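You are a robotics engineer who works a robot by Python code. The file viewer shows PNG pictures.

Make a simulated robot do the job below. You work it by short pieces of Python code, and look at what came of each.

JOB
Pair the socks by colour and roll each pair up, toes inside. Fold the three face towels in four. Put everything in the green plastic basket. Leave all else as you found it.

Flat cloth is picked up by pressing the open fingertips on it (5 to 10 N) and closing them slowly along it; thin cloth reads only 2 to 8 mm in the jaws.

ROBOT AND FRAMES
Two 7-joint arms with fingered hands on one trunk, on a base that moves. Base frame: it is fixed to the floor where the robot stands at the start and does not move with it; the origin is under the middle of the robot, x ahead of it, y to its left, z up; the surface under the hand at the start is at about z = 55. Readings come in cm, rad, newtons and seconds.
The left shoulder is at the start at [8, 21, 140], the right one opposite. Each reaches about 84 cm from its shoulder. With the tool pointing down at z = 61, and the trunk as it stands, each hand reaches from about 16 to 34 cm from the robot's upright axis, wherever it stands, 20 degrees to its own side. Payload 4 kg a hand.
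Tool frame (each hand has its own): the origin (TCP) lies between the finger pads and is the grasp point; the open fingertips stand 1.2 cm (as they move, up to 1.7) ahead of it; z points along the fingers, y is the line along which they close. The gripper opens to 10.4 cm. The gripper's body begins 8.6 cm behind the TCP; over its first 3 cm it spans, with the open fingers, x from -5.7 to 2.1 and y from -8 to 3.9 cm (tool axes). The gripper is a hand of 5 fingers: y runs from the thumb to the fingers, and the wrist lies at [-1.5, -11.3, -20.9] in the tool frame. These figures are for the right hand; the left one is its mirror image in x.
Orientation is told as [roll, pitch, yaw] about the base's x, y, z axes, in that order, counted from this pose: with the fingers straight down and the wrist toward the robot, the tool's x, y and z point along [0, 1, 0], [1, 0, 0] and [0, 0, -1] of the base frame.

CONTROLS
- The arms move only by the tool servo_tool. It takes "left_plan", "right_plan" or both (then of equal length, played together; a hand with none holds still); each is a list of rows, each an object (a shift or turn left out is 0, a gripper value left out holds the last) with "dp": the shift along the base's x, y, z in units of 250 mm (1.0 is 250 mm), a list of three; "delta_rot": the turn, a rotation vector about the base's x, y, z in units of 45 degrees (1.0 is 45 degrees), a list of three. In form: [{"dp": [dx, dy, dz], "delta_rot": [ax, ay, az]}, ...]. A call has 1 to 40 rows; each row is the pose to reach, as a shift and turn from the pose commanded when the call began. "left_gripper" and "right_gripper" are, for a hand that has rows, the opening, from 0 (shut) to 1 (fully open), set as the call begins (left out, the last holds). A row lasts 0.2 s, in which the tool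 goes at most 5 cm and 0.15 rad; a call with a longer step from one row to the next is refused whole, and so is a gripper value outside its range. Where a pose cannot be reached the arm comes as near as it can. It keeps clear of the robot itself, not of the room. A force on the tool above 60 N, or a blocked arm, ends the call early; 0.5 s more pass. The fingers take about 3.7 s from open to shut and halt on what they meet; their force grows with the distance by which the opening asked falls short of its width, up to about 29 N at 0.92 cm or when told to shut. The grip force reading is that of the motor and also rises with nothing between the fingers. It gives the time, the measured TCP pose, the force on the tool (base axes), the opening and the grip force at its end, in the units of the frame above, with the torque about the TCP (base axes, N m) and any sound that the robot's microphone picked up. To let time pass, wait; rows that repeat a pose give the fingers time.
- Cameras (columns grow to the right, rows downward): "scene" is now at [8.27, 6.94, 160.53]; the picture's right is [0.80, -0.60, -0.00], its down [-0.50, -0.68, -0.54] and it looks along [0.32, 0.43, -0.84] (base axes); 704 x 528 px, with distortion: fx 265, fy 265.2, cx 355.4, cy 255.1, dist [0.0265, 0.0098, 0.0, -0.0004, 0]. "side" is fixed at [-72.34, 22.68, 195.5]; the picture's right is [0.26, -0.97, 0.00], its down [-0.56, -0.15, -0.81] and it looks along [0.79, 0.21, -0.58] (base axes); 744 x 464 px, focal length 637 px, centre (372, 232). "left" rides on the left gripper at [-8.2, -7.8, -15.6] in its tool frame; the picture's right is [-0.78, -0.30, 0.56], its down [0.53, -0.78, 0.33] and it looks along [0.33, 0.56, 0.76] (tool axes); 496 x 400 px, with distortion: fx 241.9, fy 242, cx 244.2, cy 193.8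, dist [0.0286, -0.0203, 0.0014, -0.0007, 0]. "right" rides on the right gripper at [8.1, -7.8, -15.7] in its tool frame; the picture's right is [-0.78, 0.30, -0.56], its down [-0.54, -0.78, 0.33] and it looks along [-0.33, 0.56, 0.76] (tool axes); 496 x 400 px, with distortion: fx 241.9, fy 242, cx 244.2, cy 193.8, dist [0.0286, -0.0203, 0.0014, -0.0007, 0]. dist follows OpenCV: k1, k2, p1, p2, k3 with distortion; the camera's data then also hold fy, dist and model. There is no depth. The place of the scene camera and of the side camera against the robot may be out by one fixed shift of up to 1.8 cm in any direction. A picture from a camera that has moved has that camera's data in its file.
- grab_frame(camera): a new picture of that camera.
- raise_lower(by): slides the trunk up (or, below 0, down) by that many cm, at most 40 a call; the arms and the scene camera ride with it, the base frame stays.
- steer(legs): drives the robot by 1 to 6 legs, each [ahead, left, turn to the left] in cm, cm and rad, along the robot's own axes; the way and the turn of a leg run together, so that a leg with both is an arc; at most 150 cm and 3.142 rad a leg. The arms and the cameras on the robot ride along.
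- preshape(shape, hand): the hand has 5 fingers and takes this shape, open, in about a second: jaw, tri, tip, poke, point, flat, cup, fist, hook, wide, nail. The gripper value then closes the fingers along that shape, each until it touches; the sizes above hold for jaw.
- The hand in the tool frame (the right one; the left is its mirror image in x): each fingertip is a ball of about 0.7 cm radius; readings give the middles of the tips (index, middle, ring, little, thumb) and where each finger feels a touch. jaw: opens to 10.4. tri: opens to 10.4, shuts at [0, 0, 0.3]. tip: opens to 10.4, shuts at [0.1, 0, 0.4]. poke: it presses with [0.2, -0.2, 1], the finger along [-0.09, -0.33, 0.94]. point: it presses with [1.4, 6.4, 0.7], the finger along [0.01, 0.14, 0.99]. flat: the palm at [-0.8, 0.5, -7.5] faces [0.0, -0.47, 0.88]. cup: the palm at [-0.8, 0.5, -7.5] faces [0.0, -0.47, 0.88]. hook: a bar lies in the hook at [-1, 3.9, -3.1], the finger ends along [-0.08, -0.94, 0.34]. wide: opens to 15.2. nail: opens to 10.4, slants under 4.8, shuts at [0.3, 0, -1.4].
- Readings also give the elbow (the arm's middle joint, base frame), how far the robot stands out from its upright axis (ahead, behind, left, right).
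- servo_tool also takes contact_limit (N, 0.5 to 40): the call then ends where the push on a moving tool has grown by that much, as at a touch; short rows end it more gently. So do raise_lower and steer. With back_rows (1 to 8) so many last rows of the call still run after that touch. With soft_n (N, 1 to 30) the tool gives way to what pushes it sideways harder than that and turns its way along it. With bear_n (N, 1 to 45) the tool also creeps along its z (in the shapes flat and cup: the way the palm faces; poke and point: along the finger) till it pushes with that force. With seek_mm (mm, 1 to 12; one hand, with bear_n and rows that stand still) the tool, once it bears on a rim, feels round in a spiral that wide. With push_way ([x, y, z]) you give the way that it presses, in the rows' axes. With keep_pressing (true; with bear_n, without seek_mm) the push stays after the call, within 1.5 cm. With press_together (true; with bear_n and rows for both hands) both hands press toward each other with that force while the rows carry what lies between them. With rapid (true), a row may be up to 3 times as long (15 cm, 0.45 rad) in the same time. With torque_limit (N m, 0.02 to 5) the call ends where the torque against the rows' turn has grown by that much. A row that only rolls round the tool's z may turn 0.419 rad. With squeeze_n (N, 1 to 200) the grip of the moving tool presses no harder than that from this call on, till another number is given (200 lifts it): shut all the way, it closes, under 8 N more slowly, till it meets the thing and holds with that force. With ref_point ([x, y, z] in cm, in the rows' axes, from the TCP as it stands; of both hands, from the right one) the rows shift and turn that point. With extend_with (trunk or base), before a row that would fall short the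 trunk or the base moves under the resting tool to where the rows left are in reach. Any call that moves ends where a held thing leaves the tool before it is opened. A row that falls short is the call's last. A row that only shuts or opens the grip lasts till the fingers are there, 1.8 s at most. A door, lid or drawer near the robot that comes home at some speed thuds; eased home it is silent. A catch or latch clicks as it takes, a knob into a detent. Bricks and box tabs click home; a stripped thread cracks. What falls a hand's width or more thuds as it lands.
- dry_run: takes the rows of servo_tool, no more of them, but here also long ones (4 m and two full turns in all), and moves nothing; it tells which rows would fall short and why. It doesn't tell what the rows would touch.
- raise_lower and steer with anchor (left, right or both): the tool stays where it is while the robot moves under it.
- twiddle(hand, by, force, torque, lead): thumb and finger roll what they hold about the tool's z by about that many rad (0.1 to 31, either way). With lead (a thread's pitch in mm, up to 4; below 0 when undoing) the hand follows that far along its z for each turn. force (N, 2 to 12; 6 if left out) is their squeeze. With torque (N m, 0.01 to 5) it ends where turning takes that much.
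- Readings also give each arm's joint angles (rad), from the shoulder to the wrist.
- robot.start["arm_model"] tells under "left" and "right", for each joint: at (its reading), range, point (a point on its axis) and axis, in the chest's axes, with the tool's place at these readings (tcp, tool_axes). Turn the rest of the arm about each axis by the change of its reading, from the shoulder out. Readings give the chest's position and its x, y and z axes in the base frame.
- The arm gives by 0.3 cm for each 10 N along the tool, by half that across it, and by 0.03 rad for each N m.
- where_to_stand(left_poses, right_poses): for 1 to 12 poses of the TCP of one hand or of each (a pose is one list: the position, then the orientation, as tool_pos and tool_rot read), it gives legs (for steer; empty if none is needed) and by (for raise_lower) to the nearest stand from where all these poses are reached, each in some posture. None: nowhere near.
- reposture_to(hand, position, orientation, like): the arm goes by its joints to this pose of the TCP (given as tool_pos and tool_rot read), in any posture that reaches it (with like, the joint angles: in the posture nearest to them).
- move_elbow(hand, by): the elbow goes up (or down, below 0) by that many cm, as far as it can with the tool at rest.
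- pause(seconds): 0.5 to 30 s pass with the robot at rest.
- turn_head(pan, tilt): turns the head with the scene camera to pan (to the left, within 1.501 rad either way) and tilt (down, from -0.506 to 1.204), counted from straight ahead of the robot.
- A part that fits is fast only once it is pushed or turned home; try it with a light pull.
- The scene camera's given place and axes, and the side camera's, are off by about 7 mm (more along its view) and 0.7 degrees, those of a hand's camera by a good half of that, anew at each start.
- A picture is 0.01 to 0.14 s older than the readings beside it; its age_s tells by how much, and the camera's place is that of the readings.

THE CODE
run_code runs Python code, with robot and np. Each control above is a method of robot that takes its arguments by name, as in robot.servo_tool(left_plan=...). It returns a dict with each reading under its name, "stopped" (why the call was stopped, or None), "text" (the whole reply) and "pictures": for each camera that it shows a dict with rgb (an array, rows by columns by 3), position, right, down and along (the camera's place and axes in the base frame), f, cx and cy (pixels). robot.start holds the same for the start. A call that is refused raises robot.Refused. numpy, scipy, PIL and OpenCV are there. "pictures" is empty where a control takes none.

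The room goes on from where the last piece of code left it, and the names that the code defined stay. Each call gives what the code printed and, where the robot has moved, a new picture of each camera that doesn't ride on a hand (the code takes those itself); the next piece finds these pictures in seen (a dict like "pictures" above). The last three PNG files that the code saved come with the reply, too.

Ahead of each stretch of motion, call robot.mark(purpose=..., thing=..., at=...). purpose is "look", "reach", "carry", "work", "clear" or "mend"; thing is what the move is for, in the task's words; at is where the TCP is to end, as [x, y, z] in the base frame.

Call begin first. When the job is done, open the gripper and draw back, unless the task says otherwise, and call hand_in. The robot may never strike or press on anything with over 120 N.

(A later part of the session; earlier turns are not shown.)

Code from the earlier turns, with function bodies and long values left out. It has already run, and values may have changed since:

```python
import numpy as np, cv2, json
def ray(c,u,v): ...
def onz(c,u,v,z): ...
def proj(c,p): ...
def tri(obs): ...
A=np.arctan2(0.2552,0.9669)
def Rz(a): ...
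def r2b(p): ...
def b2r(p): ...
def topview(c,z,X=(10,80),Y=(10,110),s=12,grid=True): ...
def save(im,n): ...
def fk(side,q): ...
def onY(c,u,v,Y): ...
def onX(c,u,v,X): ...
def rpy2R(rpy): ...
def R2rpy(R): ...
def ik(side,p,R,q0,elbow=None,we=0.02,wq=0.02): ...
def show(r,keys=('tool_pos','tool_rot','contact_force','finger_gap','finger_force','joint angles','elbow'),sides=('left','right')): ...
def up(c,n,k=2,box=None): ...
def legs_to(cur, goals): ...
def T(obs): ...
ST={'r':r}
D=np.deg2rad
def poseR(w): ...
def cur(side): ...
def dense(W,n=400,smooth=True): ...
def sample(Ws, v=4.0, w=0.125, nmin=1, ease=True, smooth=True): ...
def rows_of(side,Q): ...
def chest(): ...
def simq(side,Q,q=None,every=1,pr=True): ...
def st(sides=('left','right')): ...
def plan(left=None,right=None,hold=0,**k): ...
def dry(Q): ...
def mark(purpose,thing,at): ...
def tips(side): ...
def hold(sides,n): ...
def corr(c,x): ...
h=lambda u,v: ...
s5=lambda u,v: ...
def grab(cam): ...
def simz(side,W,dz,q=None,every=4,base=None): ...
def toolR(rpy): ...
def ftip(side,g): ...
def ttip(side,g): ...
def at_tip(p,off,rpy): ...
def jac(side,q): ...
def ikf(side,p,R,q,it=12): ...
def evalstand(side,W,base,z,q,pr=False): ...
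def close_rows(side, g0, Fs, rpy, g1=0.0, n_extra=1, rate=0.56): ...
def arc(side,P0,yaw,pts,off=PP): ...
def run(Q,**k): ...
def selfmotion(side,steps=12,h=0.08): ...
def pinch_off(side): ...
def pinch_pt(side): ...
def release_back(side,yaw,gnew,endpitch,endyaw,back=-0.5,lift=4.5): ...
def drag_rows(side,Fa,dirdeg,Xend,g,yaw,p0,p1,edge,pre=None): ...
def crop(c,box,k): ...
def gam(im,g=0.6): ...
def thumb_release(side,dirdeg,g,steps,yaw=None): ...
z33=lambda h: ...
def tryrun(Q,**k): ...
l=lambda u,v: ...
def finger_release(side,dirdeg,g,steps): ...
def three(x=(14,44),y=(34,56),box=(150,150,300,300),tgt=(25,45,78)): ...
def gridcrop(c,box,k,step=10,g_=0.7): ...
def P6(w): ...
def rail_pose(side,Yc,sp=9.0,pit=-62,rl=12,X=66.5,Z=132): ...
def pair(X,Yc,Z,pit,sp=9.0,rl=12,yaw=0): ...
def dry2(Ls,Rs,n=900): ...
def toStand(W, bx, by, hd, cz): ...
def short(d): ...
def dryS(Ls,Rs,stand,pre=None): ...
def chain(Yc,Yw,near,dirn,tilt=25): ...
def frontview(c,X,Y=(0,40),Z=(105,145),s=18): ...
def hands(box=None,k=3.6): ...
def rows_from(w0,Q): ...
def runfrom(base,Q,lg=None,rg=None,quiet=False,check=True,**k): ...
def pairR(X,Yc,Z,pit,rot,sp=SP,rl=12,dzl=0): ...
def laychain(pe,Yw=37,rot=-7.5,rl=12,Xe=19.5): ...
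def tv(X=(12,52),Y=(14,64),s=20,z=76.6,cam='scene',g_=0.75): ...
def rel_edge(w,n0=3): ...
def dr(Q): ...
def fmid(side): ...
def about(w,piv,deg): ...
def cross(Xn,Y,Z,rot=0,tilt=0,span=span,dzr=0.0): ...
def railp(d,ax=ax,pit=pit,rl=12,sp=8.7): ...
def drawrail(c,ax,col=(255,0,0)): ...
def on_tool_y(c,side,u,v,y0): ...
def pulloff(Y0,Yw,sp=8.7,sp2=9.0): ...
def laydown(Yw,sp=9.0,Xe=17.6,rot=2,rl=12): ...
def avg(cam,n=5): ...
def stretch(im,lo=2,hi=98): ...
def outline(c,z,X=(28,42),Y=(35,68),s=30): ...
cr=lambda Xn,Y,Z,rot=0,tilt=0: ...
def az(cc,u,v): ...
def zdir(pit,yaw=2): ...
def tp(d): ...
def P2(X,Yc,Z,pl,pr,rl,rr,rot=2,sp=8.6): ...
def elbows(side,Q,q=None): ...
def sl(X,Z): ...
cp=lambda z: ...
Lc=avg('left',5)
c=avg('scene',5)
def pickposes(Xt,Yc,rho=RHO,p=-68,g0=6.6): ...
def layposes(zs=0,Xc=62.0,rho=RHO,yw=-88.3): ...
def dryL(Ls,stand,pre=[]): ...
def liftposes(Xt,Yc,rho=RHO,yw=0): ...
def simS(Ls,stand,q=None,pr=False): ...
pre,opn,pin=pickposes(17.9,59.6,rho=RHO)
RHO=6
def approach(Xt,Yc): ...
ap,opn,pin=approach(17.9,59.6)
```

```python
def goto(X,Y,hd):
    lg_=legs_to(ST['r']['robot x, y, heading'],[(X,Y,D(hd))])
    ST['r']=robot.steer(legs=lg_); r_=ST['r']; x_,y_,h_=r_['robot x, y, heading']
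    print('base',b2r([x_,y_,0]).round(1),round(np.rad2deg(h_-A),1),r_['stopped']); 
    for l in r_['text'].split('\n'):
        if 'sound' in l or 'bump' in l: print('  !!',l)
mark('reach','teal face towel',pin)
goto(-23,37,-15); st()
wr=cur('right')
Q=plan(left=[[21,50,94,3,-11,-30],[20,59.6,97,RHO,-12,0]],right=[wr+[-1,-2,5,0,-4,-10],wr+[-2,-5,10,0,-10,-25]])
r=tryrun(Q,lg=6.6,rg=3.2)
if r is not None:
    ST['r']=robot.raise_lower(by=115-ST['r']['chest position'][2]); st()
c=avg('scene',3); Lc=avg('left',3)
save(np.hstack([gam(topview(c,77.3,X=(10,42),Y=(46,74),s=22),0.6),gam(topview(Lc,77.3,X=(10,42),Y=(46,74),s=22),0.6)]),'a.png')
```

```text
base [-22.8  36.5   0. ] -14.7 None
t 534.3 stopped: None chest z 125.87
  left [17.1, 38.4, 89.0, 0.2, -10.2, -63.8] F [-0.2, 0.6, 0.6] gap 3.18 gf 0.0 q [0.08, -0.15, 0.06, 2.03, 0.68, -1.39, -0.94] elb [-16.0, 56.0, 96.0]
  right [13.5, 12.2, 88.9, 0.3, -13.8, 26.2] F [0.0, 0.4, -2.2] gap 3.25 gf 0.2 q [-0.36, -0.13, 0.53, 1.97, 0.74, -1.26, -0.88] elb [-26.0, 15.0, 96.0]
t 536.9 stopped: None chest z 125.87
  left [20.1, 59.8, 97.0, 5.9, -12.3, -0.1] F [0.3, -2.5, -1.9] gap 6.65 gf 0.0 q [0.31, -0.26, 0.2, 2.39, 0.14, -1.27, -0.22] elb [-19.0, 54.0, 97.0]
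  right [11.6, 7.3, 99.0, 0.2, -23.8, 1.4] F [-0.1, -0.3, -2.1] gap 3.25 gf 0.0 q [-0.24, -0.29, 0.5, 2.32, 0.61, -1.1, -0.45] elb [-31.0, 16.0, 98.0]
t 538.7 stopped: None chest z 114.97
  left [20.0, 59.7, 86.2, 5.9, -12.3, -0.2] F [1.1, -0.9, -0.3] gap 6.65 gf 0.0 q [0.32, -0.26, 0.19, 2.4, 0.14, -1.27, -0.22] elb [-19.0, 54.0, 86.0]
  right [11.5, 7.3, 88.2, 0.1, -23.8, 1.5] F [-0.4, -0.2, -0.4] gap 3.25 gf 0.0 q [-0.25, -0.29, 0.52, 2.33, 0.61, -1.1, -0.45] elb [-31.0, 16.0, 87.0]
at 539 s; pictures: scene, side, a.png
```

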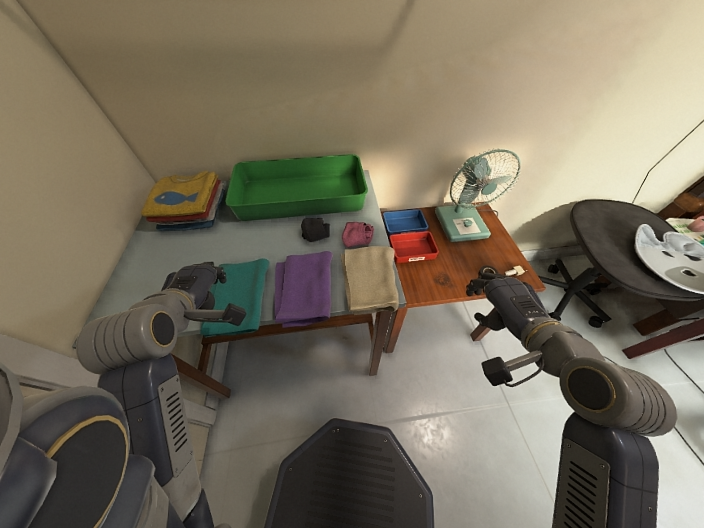

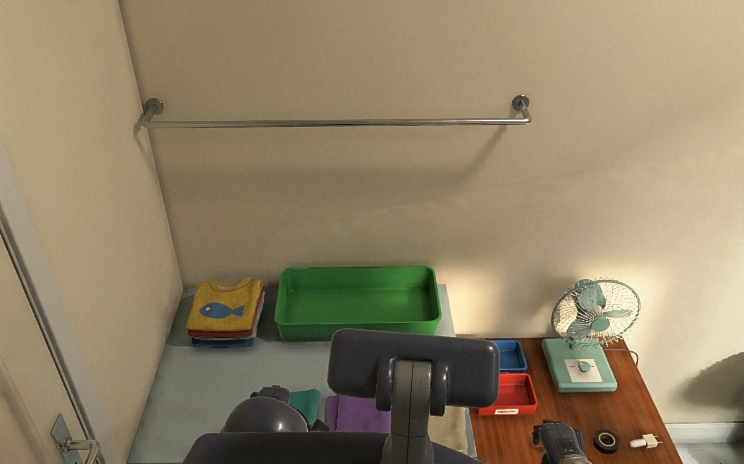

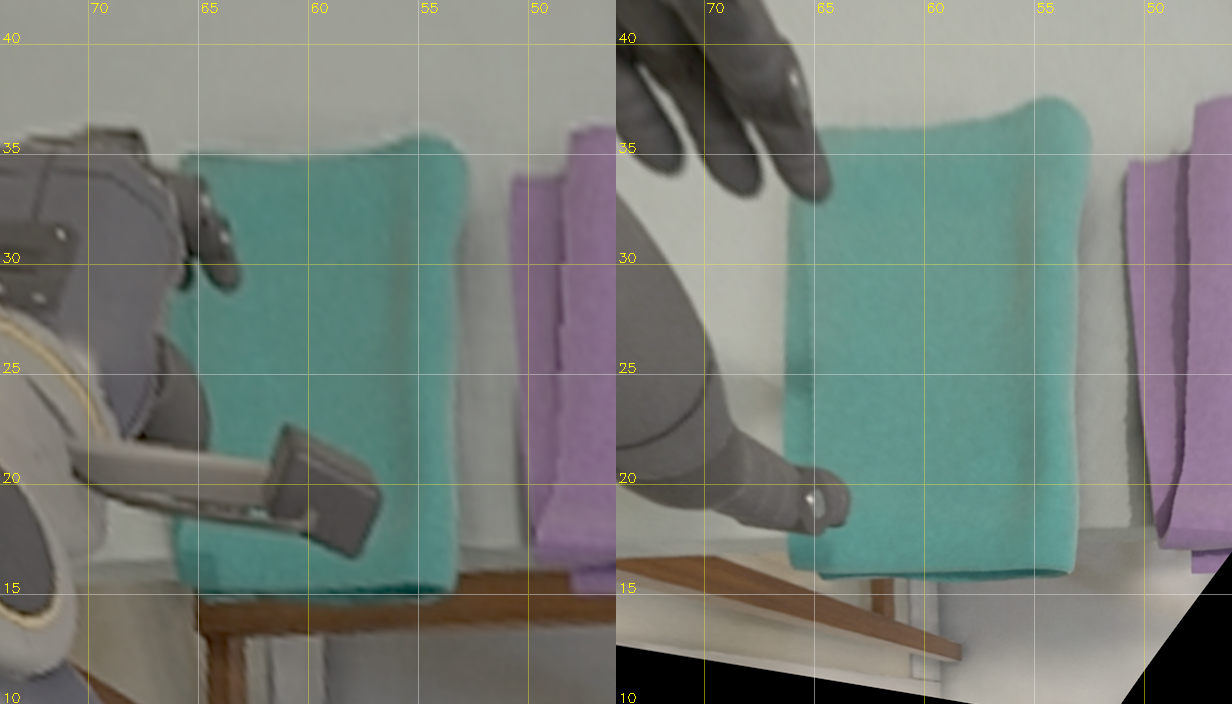

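```python
ap,opn,pin=approach(17.9,59.6)
Q=plan(left=ap[1:],v=3.0)
r=tryrun(Q,lg=6.6)
print(b2r(tips('left')).round(1).tolist())
Lc=avg('left',4); c=avg('scene',3)
save(np.hstack([gam(frontview(Lc,15.9,Y=(48,70),Z=(70,84),s=40),0.6),gam(frontview(Lc,17.9,Y=(48,70),Z=(70,84),s=40),0.6)]),'a.png')
save(gridcrop(Lc,(150,80,496,400),3,step=20,g_=0.6),'b.png'); print(b2r(Lc['position']))
```

```text
t 541.8 stopped: None chest z 115.08
  left [13.5, 59.1, 78.0, 5.8, -67.7, 2.3] F [-0.6, 3.8, -0.5] gap 6.65 gf 0.0 q [0.25, -0.79, 0.09, 1.57, 0.1, 1.05, -0.04] elb [-33.0, 55.0, 96.0]
[[15.5, 58.7, 81.6], [15.2, 60.3, 81.7], [14.7, 61.9, 82.0], [13.4, 63.2, 82.5], [12.2, 59.2, 74.2]]
[-2.61127223 48.94818597 76.83387718]
at 542 s; pictures: scene, side, a.png, b.png
```

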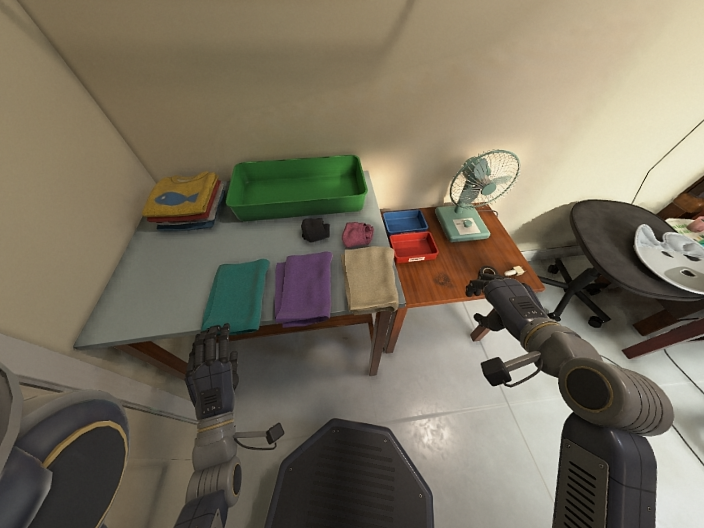

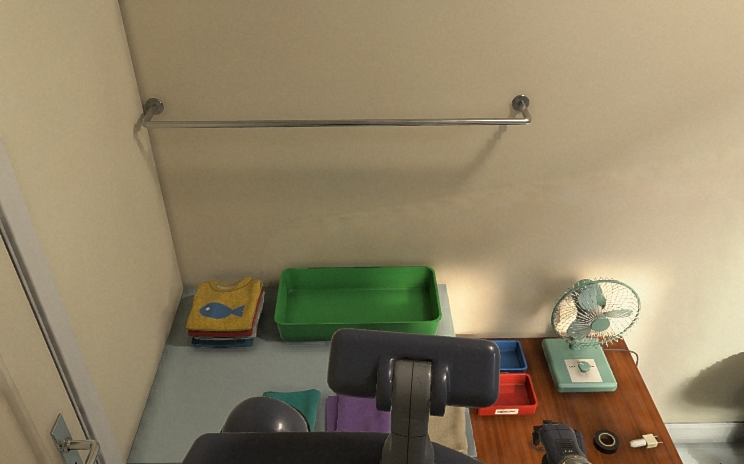

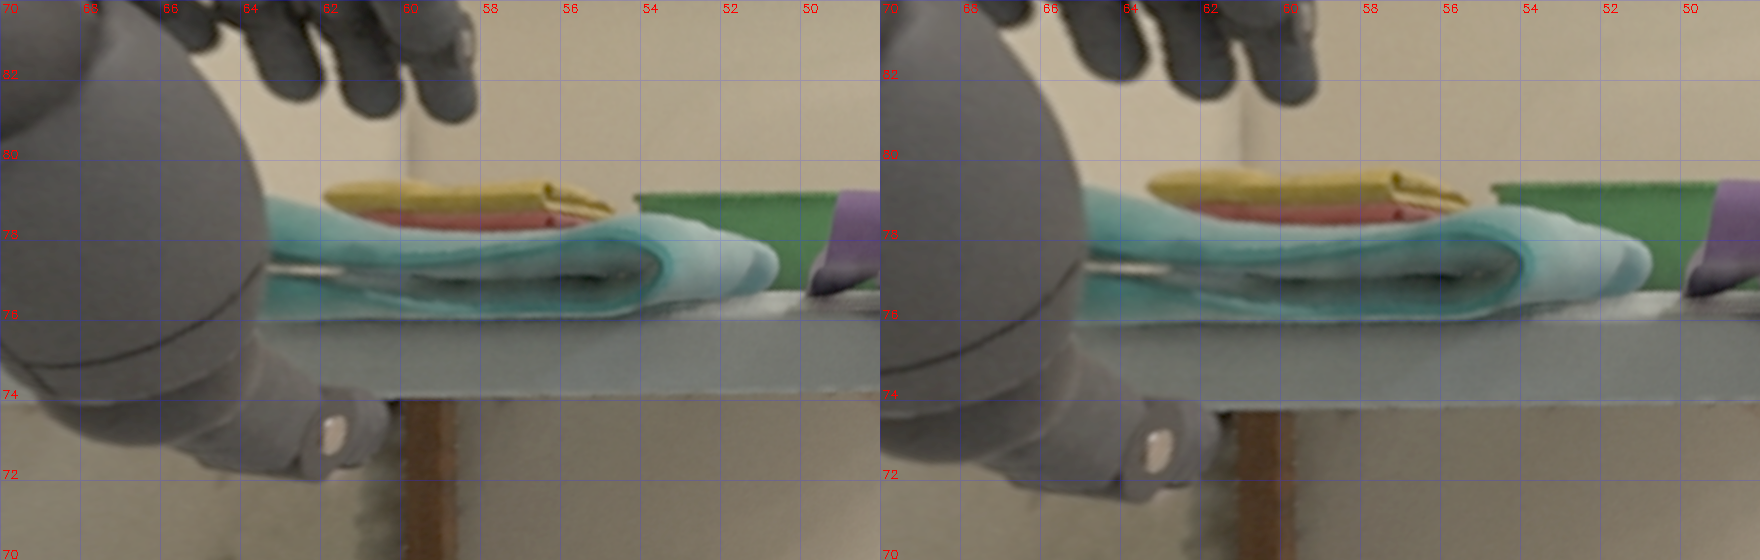

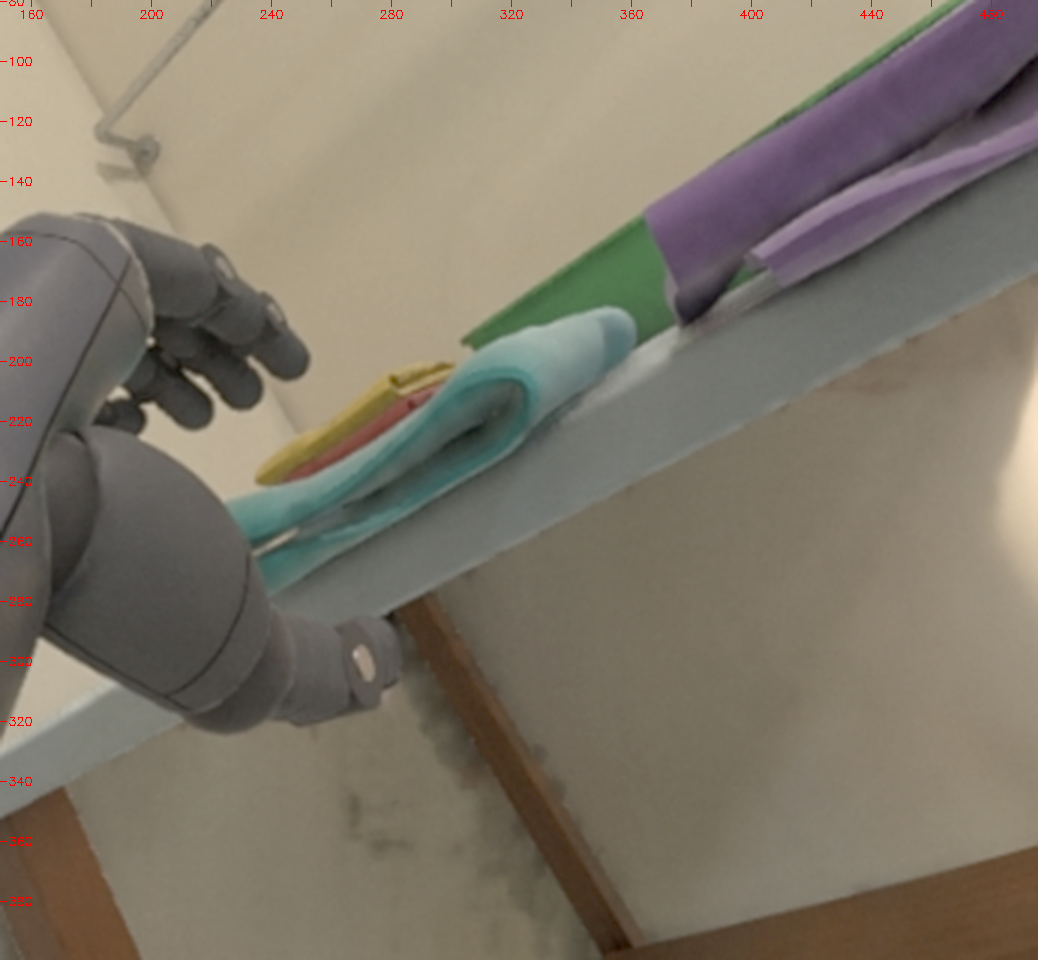

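```python
def pinchrows(Xt,Yc,g0=4.6,g1=0.7,z0=74.7,z1=76.3,p=-68,rho=None,n_extra=2):
    rpy=[RHO if rho is None else rho,p,2]
    o=at_tip([Xt-0.95,Yc,z0],ttip('left',g0),rpy)
    n=int(np.ceil((g0-g1)/0.56)); rows=[]
    for i in range(1,n+1):
        g=max(g1,g0-0.56*i); t_=(g0-g)/(g0-g1)
        rows.append(at_tip([Xt-0.95+0.08*t_,Yc,z0+(z1-z0)*t_],ttip('left',g),rpy))
    return o,np.array(rows+[rows[-1]]*n_extra)
o_,rows=pinchrows(17.87,59.55)
Q=plan(left=[o_],v=1.3)
r=tryrun(Q,lg=4.6)
print(b2r(tips('left')).round(2).tolist())
im0=gridcrop(grab('left'),(170,130,390,330),4,step=20,g_=0.6)
if r is not None and np.linalg.norm(r['left_contact_force'])<7:
    r=runfrom({'left':np.array(o_)},{'left':rows},lg=0,squeeze_n=16)
    t=np.array(ST['r']['left_fingertips']); print(np.linalg.norm(t[0]-t[4]).round(2),np.linalg.norm(t[1]-t[4]).round(2),b2r(tips('left')).round(2).tolist())
Lc=avg('left',3); c=avg('scene',3)
save(np.hstack([im0,gridcrop(Lc,(170,130,390,330),4,step=20,g_=0.6)]),'a.png')
save(gam(topview(c,77.3,X=(10,42),Y=(46,74),s=22),0.6),'b.png')
```

```text
t 543.4 stopped: None chest z 115.08
  left [17.8, 59.5, 77.7, 5.7, -68.2, 2.4] F [-1.2, 3.2, 0.4] gap 4.59 gf 0.0 q [0.24, -0.67, 0.1, 1.53, 0.09, 0.97, -0.04] elb [-30.0, 55.0, 93.0]
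[[19.37, 59.05, 80.29], [19.15, 60.78, 80.35], [18.55, 62.28, 80.61], [17.31, 63.62, 81.37], [16.95, 59.45, 74.59]]
t 547.3 stopped: None chest z 115.09
  left [17.2, 59.5, 77.7, 6.1, -68.5, 2.0] F [1.5, 3.5, 3.4] gap 0.0 gf 16.0 q [0.24, -0.68, 0.1, 1.53, 0.09, 0.99, -0.04] elb [-30.0, 55.0, 93.0]
2.18 2.47 [[17.93, 59.03, 78.03], [17.78, 60.82, 78.14], [17.06, 62.29, 78.08], [15.62, 63.53, 78.44], [17.03, 59.59, 76.13]]
at 547 s; pictures: scene, side, a.png, b.png
```

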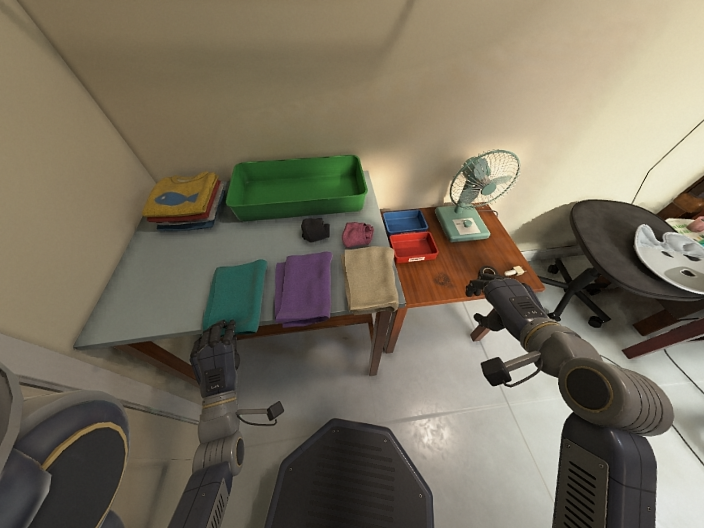

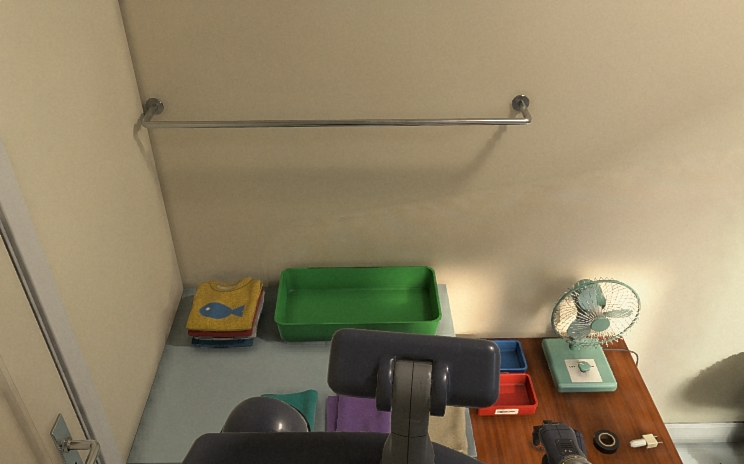

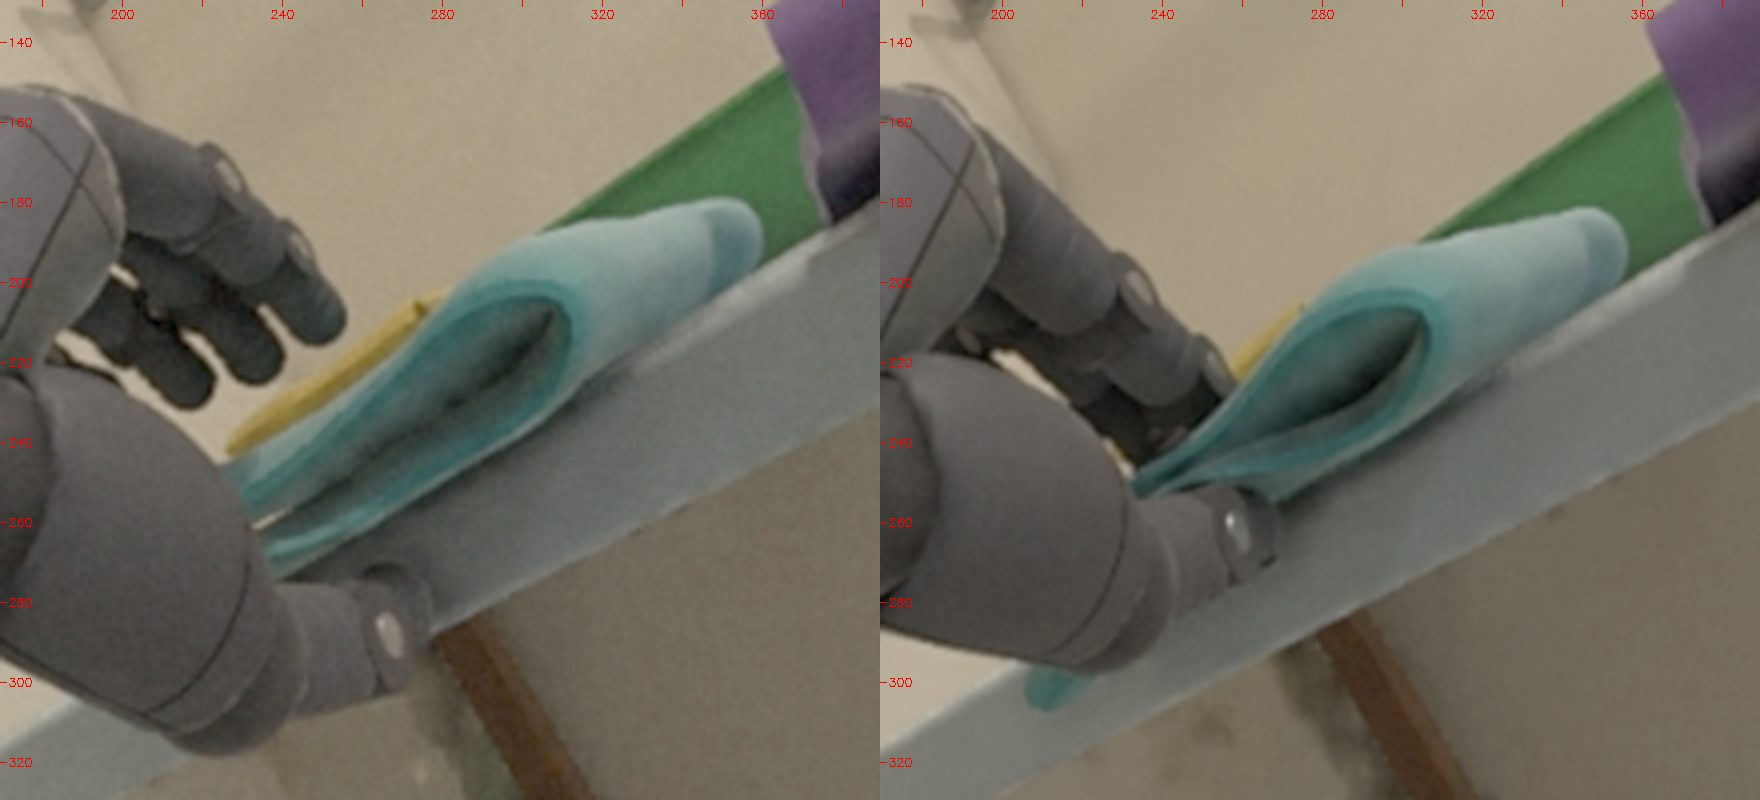

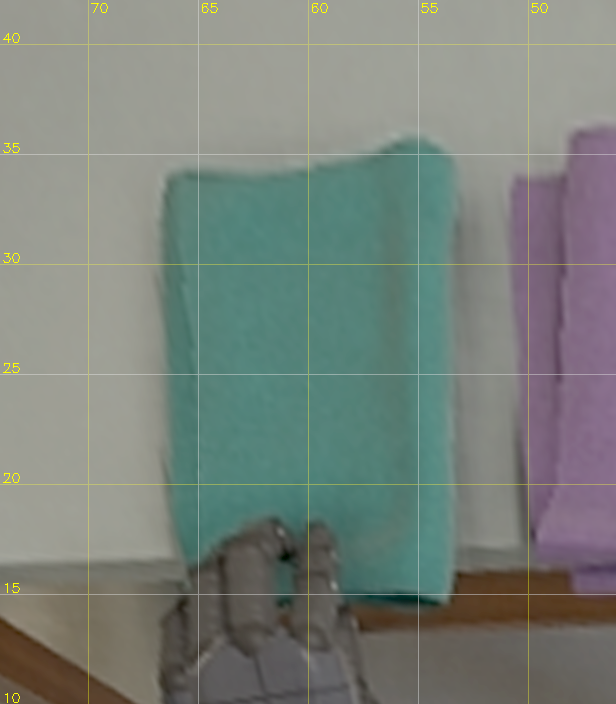

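```python
Yc=59.55; Xt=17.87
Wl_=[[Xt-0.4,Yc,80.5,RHO,-63,2],[Xt+1.2,Yc,86,RHO,-52,2],[Xt+6,Yc,92.5,RHO,-38,1],[Xt+11,Yc,96.5,RHO,-28,0],[Xt+13,Yc,100,RHO,-23,-2]]
mark('carry','teal face towel',[62,45.5,78.7])
Q=plan(left=Wl_,v=1.8); el,q=elbows('left',Q['left']); print(el[:,1].min(),el[:,1].max(),q.round(2))
r=tryrun(Q,lg=0,squeeze_n=16)
t=np.array(ST['r']['left_fingertips']); print(np.linalg.norm(t[0]-t[4]).round(2))
Lc=avg('left',3); c=avg('scene',3); Rc_=avg('right',3); s_=grab('side')
save(np.hstack([gridcrop(c,(170,170,320,320),5.3,step=10,g_=0.6)[:790],gridcrop(Lc,(170,170,450,400),3.45,step=20,g_=0.6)[:790]]),'a.png')
save(np.hstack([gam(Rc_['rgb'],0.6),gam(Lc['rgb'],0.6)]),'b.png')
```

```text
53.75581659718448 55.76717145957122 [ 0.2   0.45  0.29  2.24  0.06 -1.64 -0.29]
t 551.2 stopped: None chest z 115.08
  left [30.9, 59.7, 99.7, 6.3, -22.5, -2.0] F [-1.2, 0.7, -2.2] gap 0.0 gf 15.8 q [0.17, 0.45, 0.32, 2.25, 0.04, -1.65, -0.3] elb [2.0, 53.0, 87.0]
2.14
at 552 s; pictures: scene, side, a.png, b.png
```

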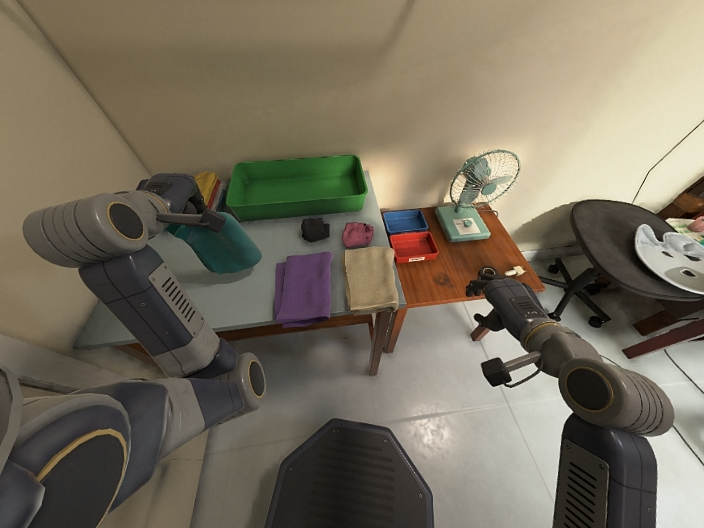

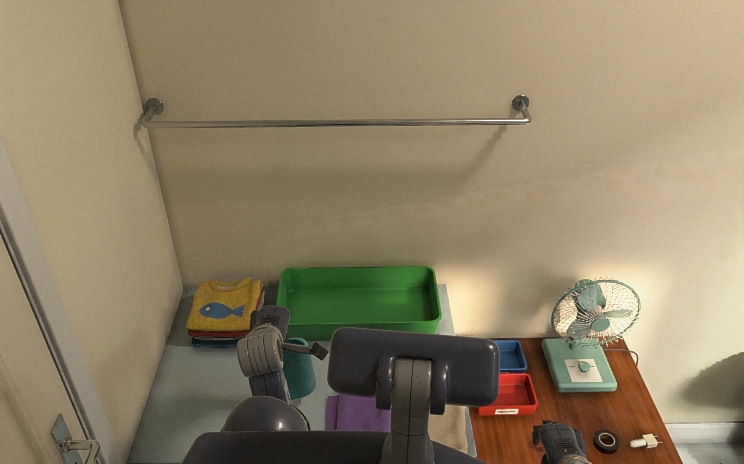

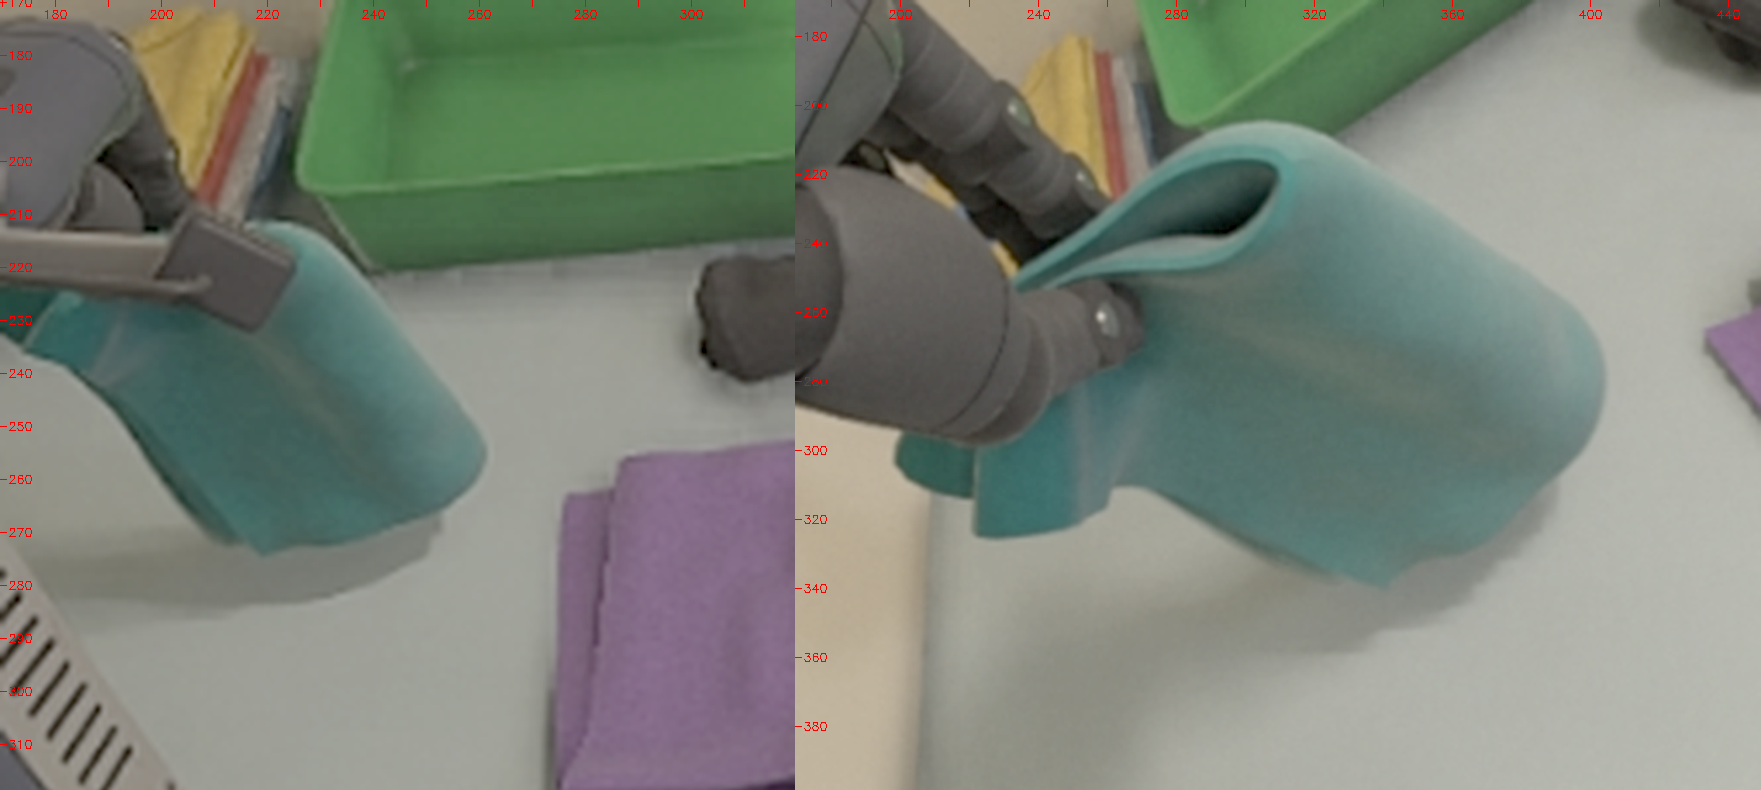

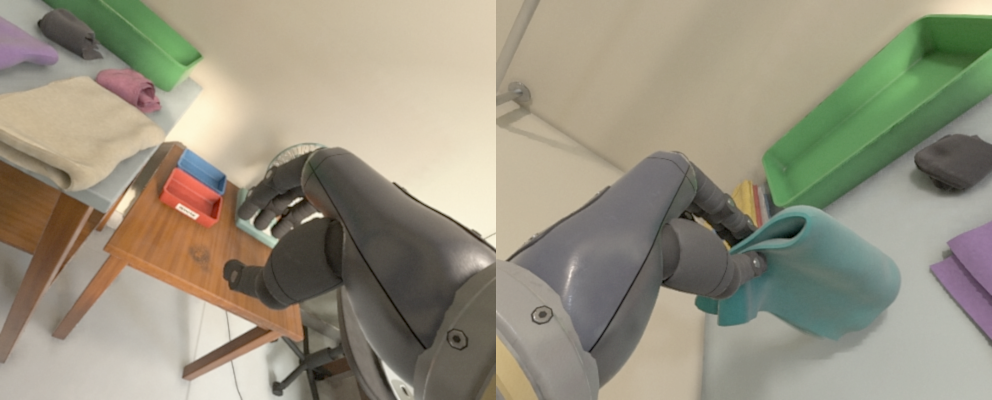

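```python
print('free corner',T([(c,219,274),(Lc,341,339)]),'crease bottom',T([(c,261,256),(Lc,404,281)]),'2nd',T([(c,213,272),(Lc,326,336)]))
LST=(-8,37,-27,115.08)
mid=[58,36,105,RHO,-22,-58]
m0=toStand([mid],*LST)[0]; print(np.round(m0,1))
Ls=[mid,[61.5,25,104,RHO,-15,-80]]+layposes(rho=RHO)
print(dryL(Ls,LST)); o=simS(Ls,LST,pr=True)
```

```text
free corner (array([31.3, 64.6, 77.9]), [0.26, 0.26]) crease bottom (array([32.9, 53.6, 81.8]), [0.22, 0.22]) 2nd (array([32.7, 66.7, 77.2]), [0.17, 0.17])
[ 41.9  49.6 105.    6.  -22.  -45.7]
OK
[[  0.19   0.5    0.33   2.2    0.1   -1.67  -0.35   0.    20.48  22.59
  -27.13]
 [  0.23   0.68   0.33   2.03   0.29  -1.74  -0.49   0.    24.77  24.23
  -24.49]
 [  0.25   0.82   0.32   1.82   0.44  -1.77  -0.61   0.    27.97  25.25
  -21.75]
 [  0.23   0.94   0.3    1.56   0.55  -1.75  -0.75   0.    30.45  25.6
  -19.07]
 [  0.2    1.09   0.24   1.24   0.6   -1.71  -0.89   0.    33.09  25.37
  -15.46]
 [  0.13   1.26   0.16   0.84   0.6   -1.62  -1.05   0.    35.52  24.24
  -10.94]
 [  0.13   1.24   0.16   0.71   0.63  -1.54  -1.19   0.    35.27  24.05
  -11.6 ]
 [  0.25   1.08   0.28   0.87   0.77  -1.64  -1.33   0.    32.59  26.65
  -15.84]
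 [  0.38   0.97   0.38   0.83   0.88  -1.7   -1.52   0.    30.13  28.92
  -18.31]
 [  0.5    0.94   0.39   0.67   0.89  -1.71  -1.72   0.    28.43  31.31
  -19.08]
 [  0.62   0.96   0.34   0.48   0.82  -1.66  -1.89   0.    27.34  33.84
  -18.66]]
at 552 s; pictures: scene, side
```

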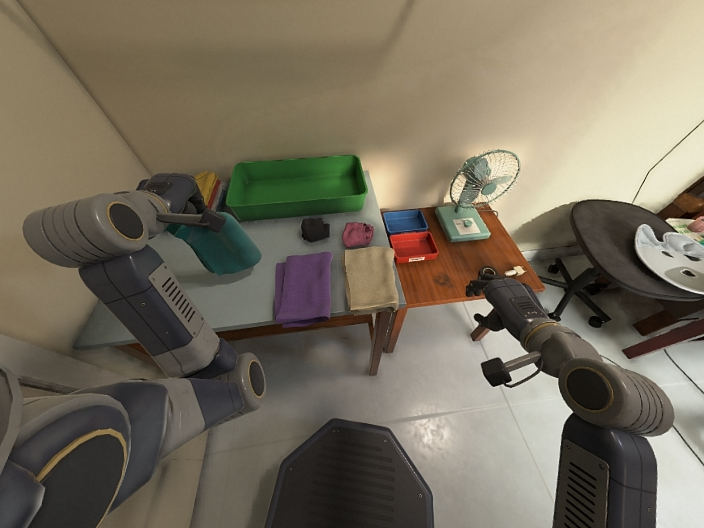

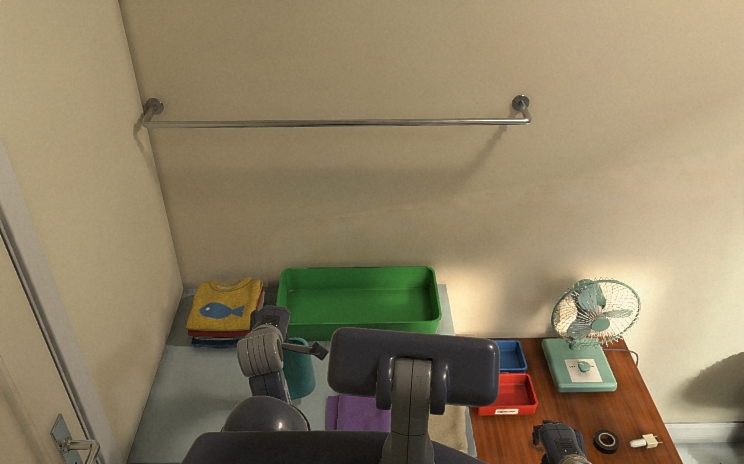

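```python
mid=[58,36,106.5,RHO,-24,-58]
m0=toStand([mid],*LST)[0]
r=tryrun(plan(left=[[35,56,104.5,RHO,-24,-20],m0],v=3.0),lg=0,squeeze_n=16)
if r is not None:
    goto(*LST[:3]); st()
    r=tryrun(plan(left=[[61.8,24,105.5,RHO,-18,-80],[62.5,18.5,100,RHO,-12,-88.3]],v=2.6),lg=0,squeeze_n=16)
Lc=avg('left',3); c=avg('scene',3); s_=avg('side',3)
pc=proj(c,r2b([62,20,90]))[0]; bx=(int(pc[0]-70),int(pc[1]-70),int(pc[0]+70),int(pc[1]+70))
save(np.hstack([gridcrop(c,bx,5.6,step=10,g_=0.6)[:780],gridcrop(s_,(395,215,495,355),5.6,step=10,g_=0.6)[:780],gridcrop(Lc,(170,170,450,400),3.4,step=20,g_=0.6)[:780]]),'a.png')
```

```text
t 555.1 stopped: None chest z 115.08
  left [41.8, 49.5, 106.6, 5.8, -23.9, -45.5] F [-0.9, 0.0, -2.7] gap 0.0 gf 16.4 q [0.24, 0.95, 0.3, 1.6, 0.57, -1.76, -0.71] elb [14.0, 54.0, 96.0]
base [-8.2 36.7  0. ] -26.9 None
t 557.1 stopped: None chest z 115.08
  left [57.8, 35.9, 106.6, 5.8, -23.9, -57.8] F [-0.9, -0.1, -2.1] gap 0.0 gf 16.0 q [0.24, 0.95, 0.3, 1.61, 0.57, -1.76, -0.71] elb [31.0, 46.0, 96.0]
  right [19.2, 1.2, 88.1, 0.1, -23.8, -10.8] F [-0.7, -1.3, -1.2] gap 3.25 gf 0.1 q [-0.25, -0.3, 0.51, 2.33, 0.61, -1.09, -0.45] elb [-21.0, 18.0, 87.0]
t 559.6 stopped: None chest z 115.08
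  left [62.5, 18.5, 99.9, 6.2, -12.0, -88.4] F [-0.3, 0.2, -0.4] gap 0.0 gf 16.2 q [0.1, 1.31, 0.12, 0.65, 0.64, -1.51, -1.14] elb [35.0, 42.0, 105.0]
at 560 s; pictures: scene, side
```

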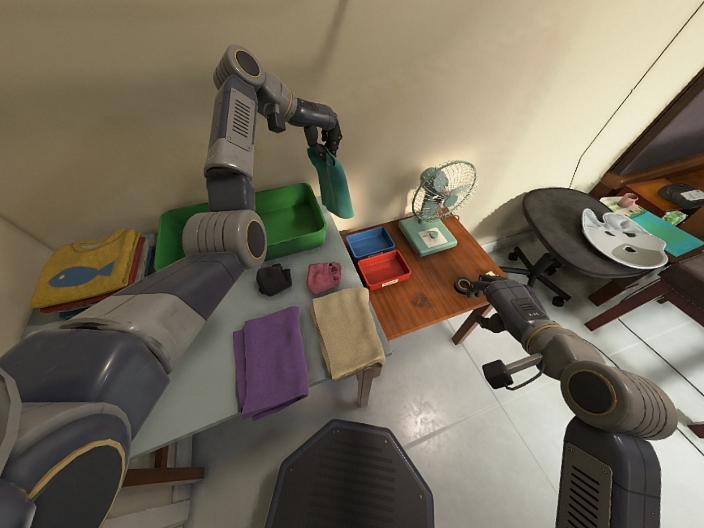

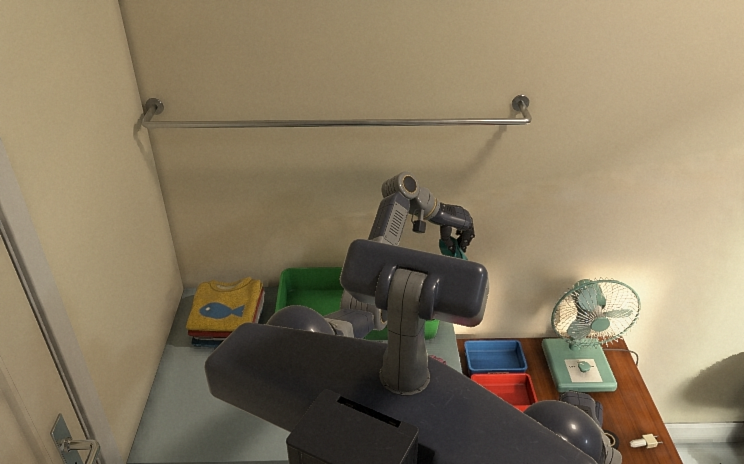

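```python
Lc=avg('left',3); c=avg('scene',3)
print(bx)
im1=gridcrop(c,(270,120,390,260),5.6,step=10,g_=0.6); im2=gridcrop(Lc,(170,170,450,400),3.4,step=20,g_=0.6)
save(np.hstack([im1[:780],im2[:780]]),'d.png')
```

```text
(258, 115, 398, 255)
at 561 s; pictures: d.png
```

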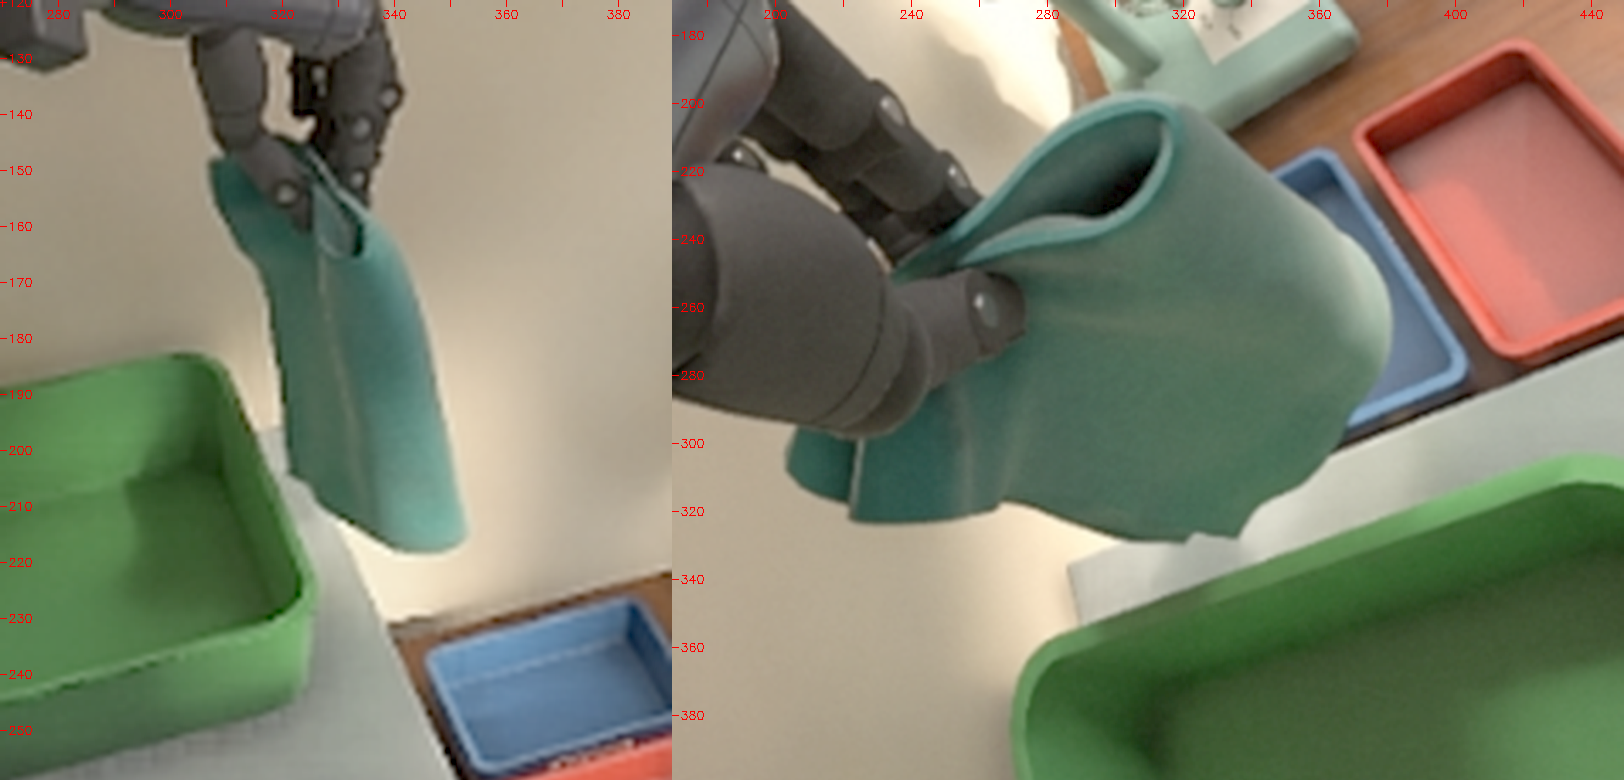

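```python
print('corner a',T([(c,325.5,209.5),(Lc,336,327)]),'corner b',T([(c,321,204),(Lc,321,329)]),'loop',T([(c,350,217),(Lc,381,262)]),'top corner',T([(c,307,149),(Lc,222,322)]))
save(np.hstack([gam(topview(Lc,83.5,X=(48,80),Y=(8,44),s=20),0.6),gam(topview(c,83.5,X=(48,80),Y=(8,44),s=20),0.6)]),'d.png')
```

```text
corner a (array([68.3, 20.4, 76.2]), [0.01, 0.01]) corner b (array([69.6, 20.8, 77.9]), [0.52, 0.52]) loop (array([58.3, 15.5, 80. ]), [0.56, 0.56]) top corner (array([66.5, 23.3, 99.2]), [0.46, 0.46])
at 561 s; pictures: d.png
```

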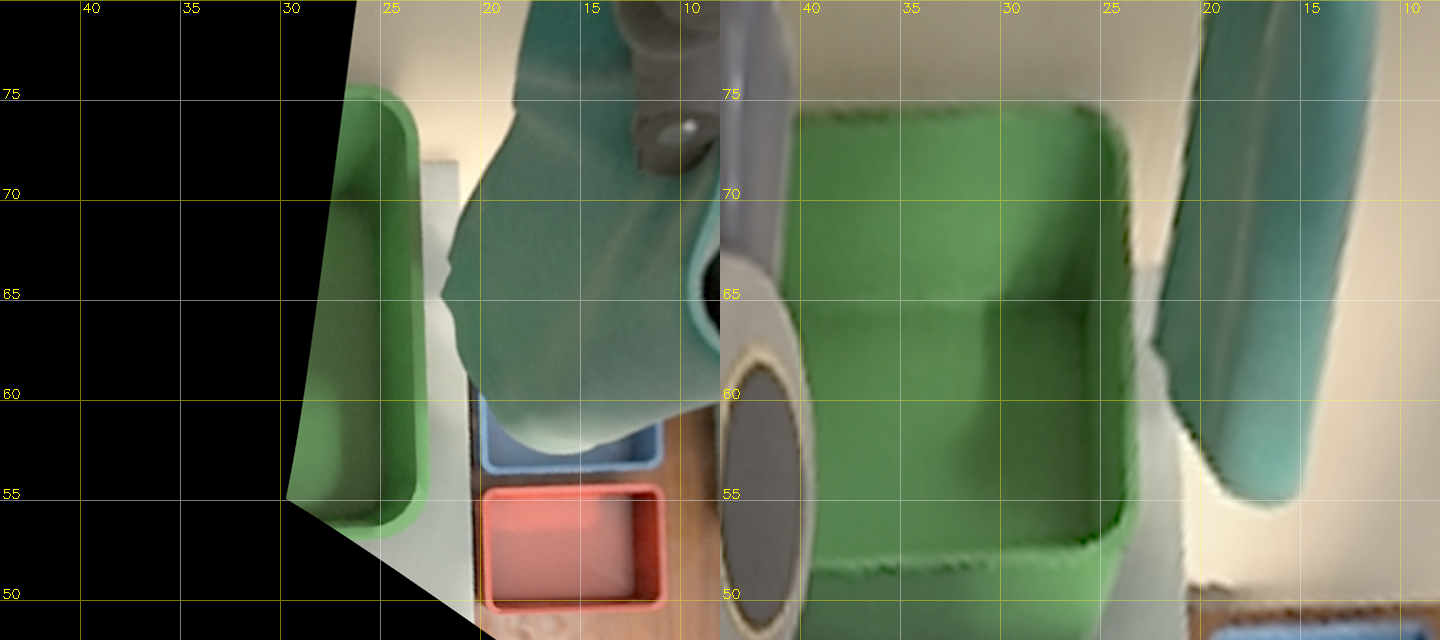

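```python
Xc=62.9
P1=[(22.5,98,-16),(28,95.8,-22),(33,93,-28),(36.5,90,-32)]
P2_=[(39.5,86.7,-33),(42,83.5,-32),(44.2,80.8,-29),(45.6,78.8,-26)]
f_=lambda P,Xc=Xc: [[Xc-0.03*(y-35),y,z,RHO,p,-88.3] for y,z,p in P]
print(dr(plan(left=f_(P1+P2_))))
r=tryrun(plan(left=f_(P1),v=1.7),lg=0,squeeze_n=16)
Lc=avg('left',3); c=avg('scene',3); s_=avg('side',3)
save(np.hstack([gridcrop(c,(230,140,350,260),6.5,step=10,g_=0.6)[:780],gridcrop(Lc,(170,130,450,360),3.4,step=20,g_=0.6)[:780]]),'d.png')
save(np.hstack([gam(topview(Lc,84.5,X=(48,80),Y=(14,50),s=20),0.6),gam(topview(c,84.5,X=(48,80),Y=(14,50),s=20),0.6)]),'e.png')
```

```text
OK
t 564.5 stopped: None chest z 115.08
  left [62.8, 36.6, 90.0, 5.5, -32.2, -88.0] F [-1.4, -1.6, -1.9] gap 0.0 gf 16.0 q [0.44, 0.98, 0.35, 0.74, 0.93, -1.69, -1.59] elb [32.0, 51.0, 97.0]
at 565 s; pictures: scene, side, d.png, e.png
```

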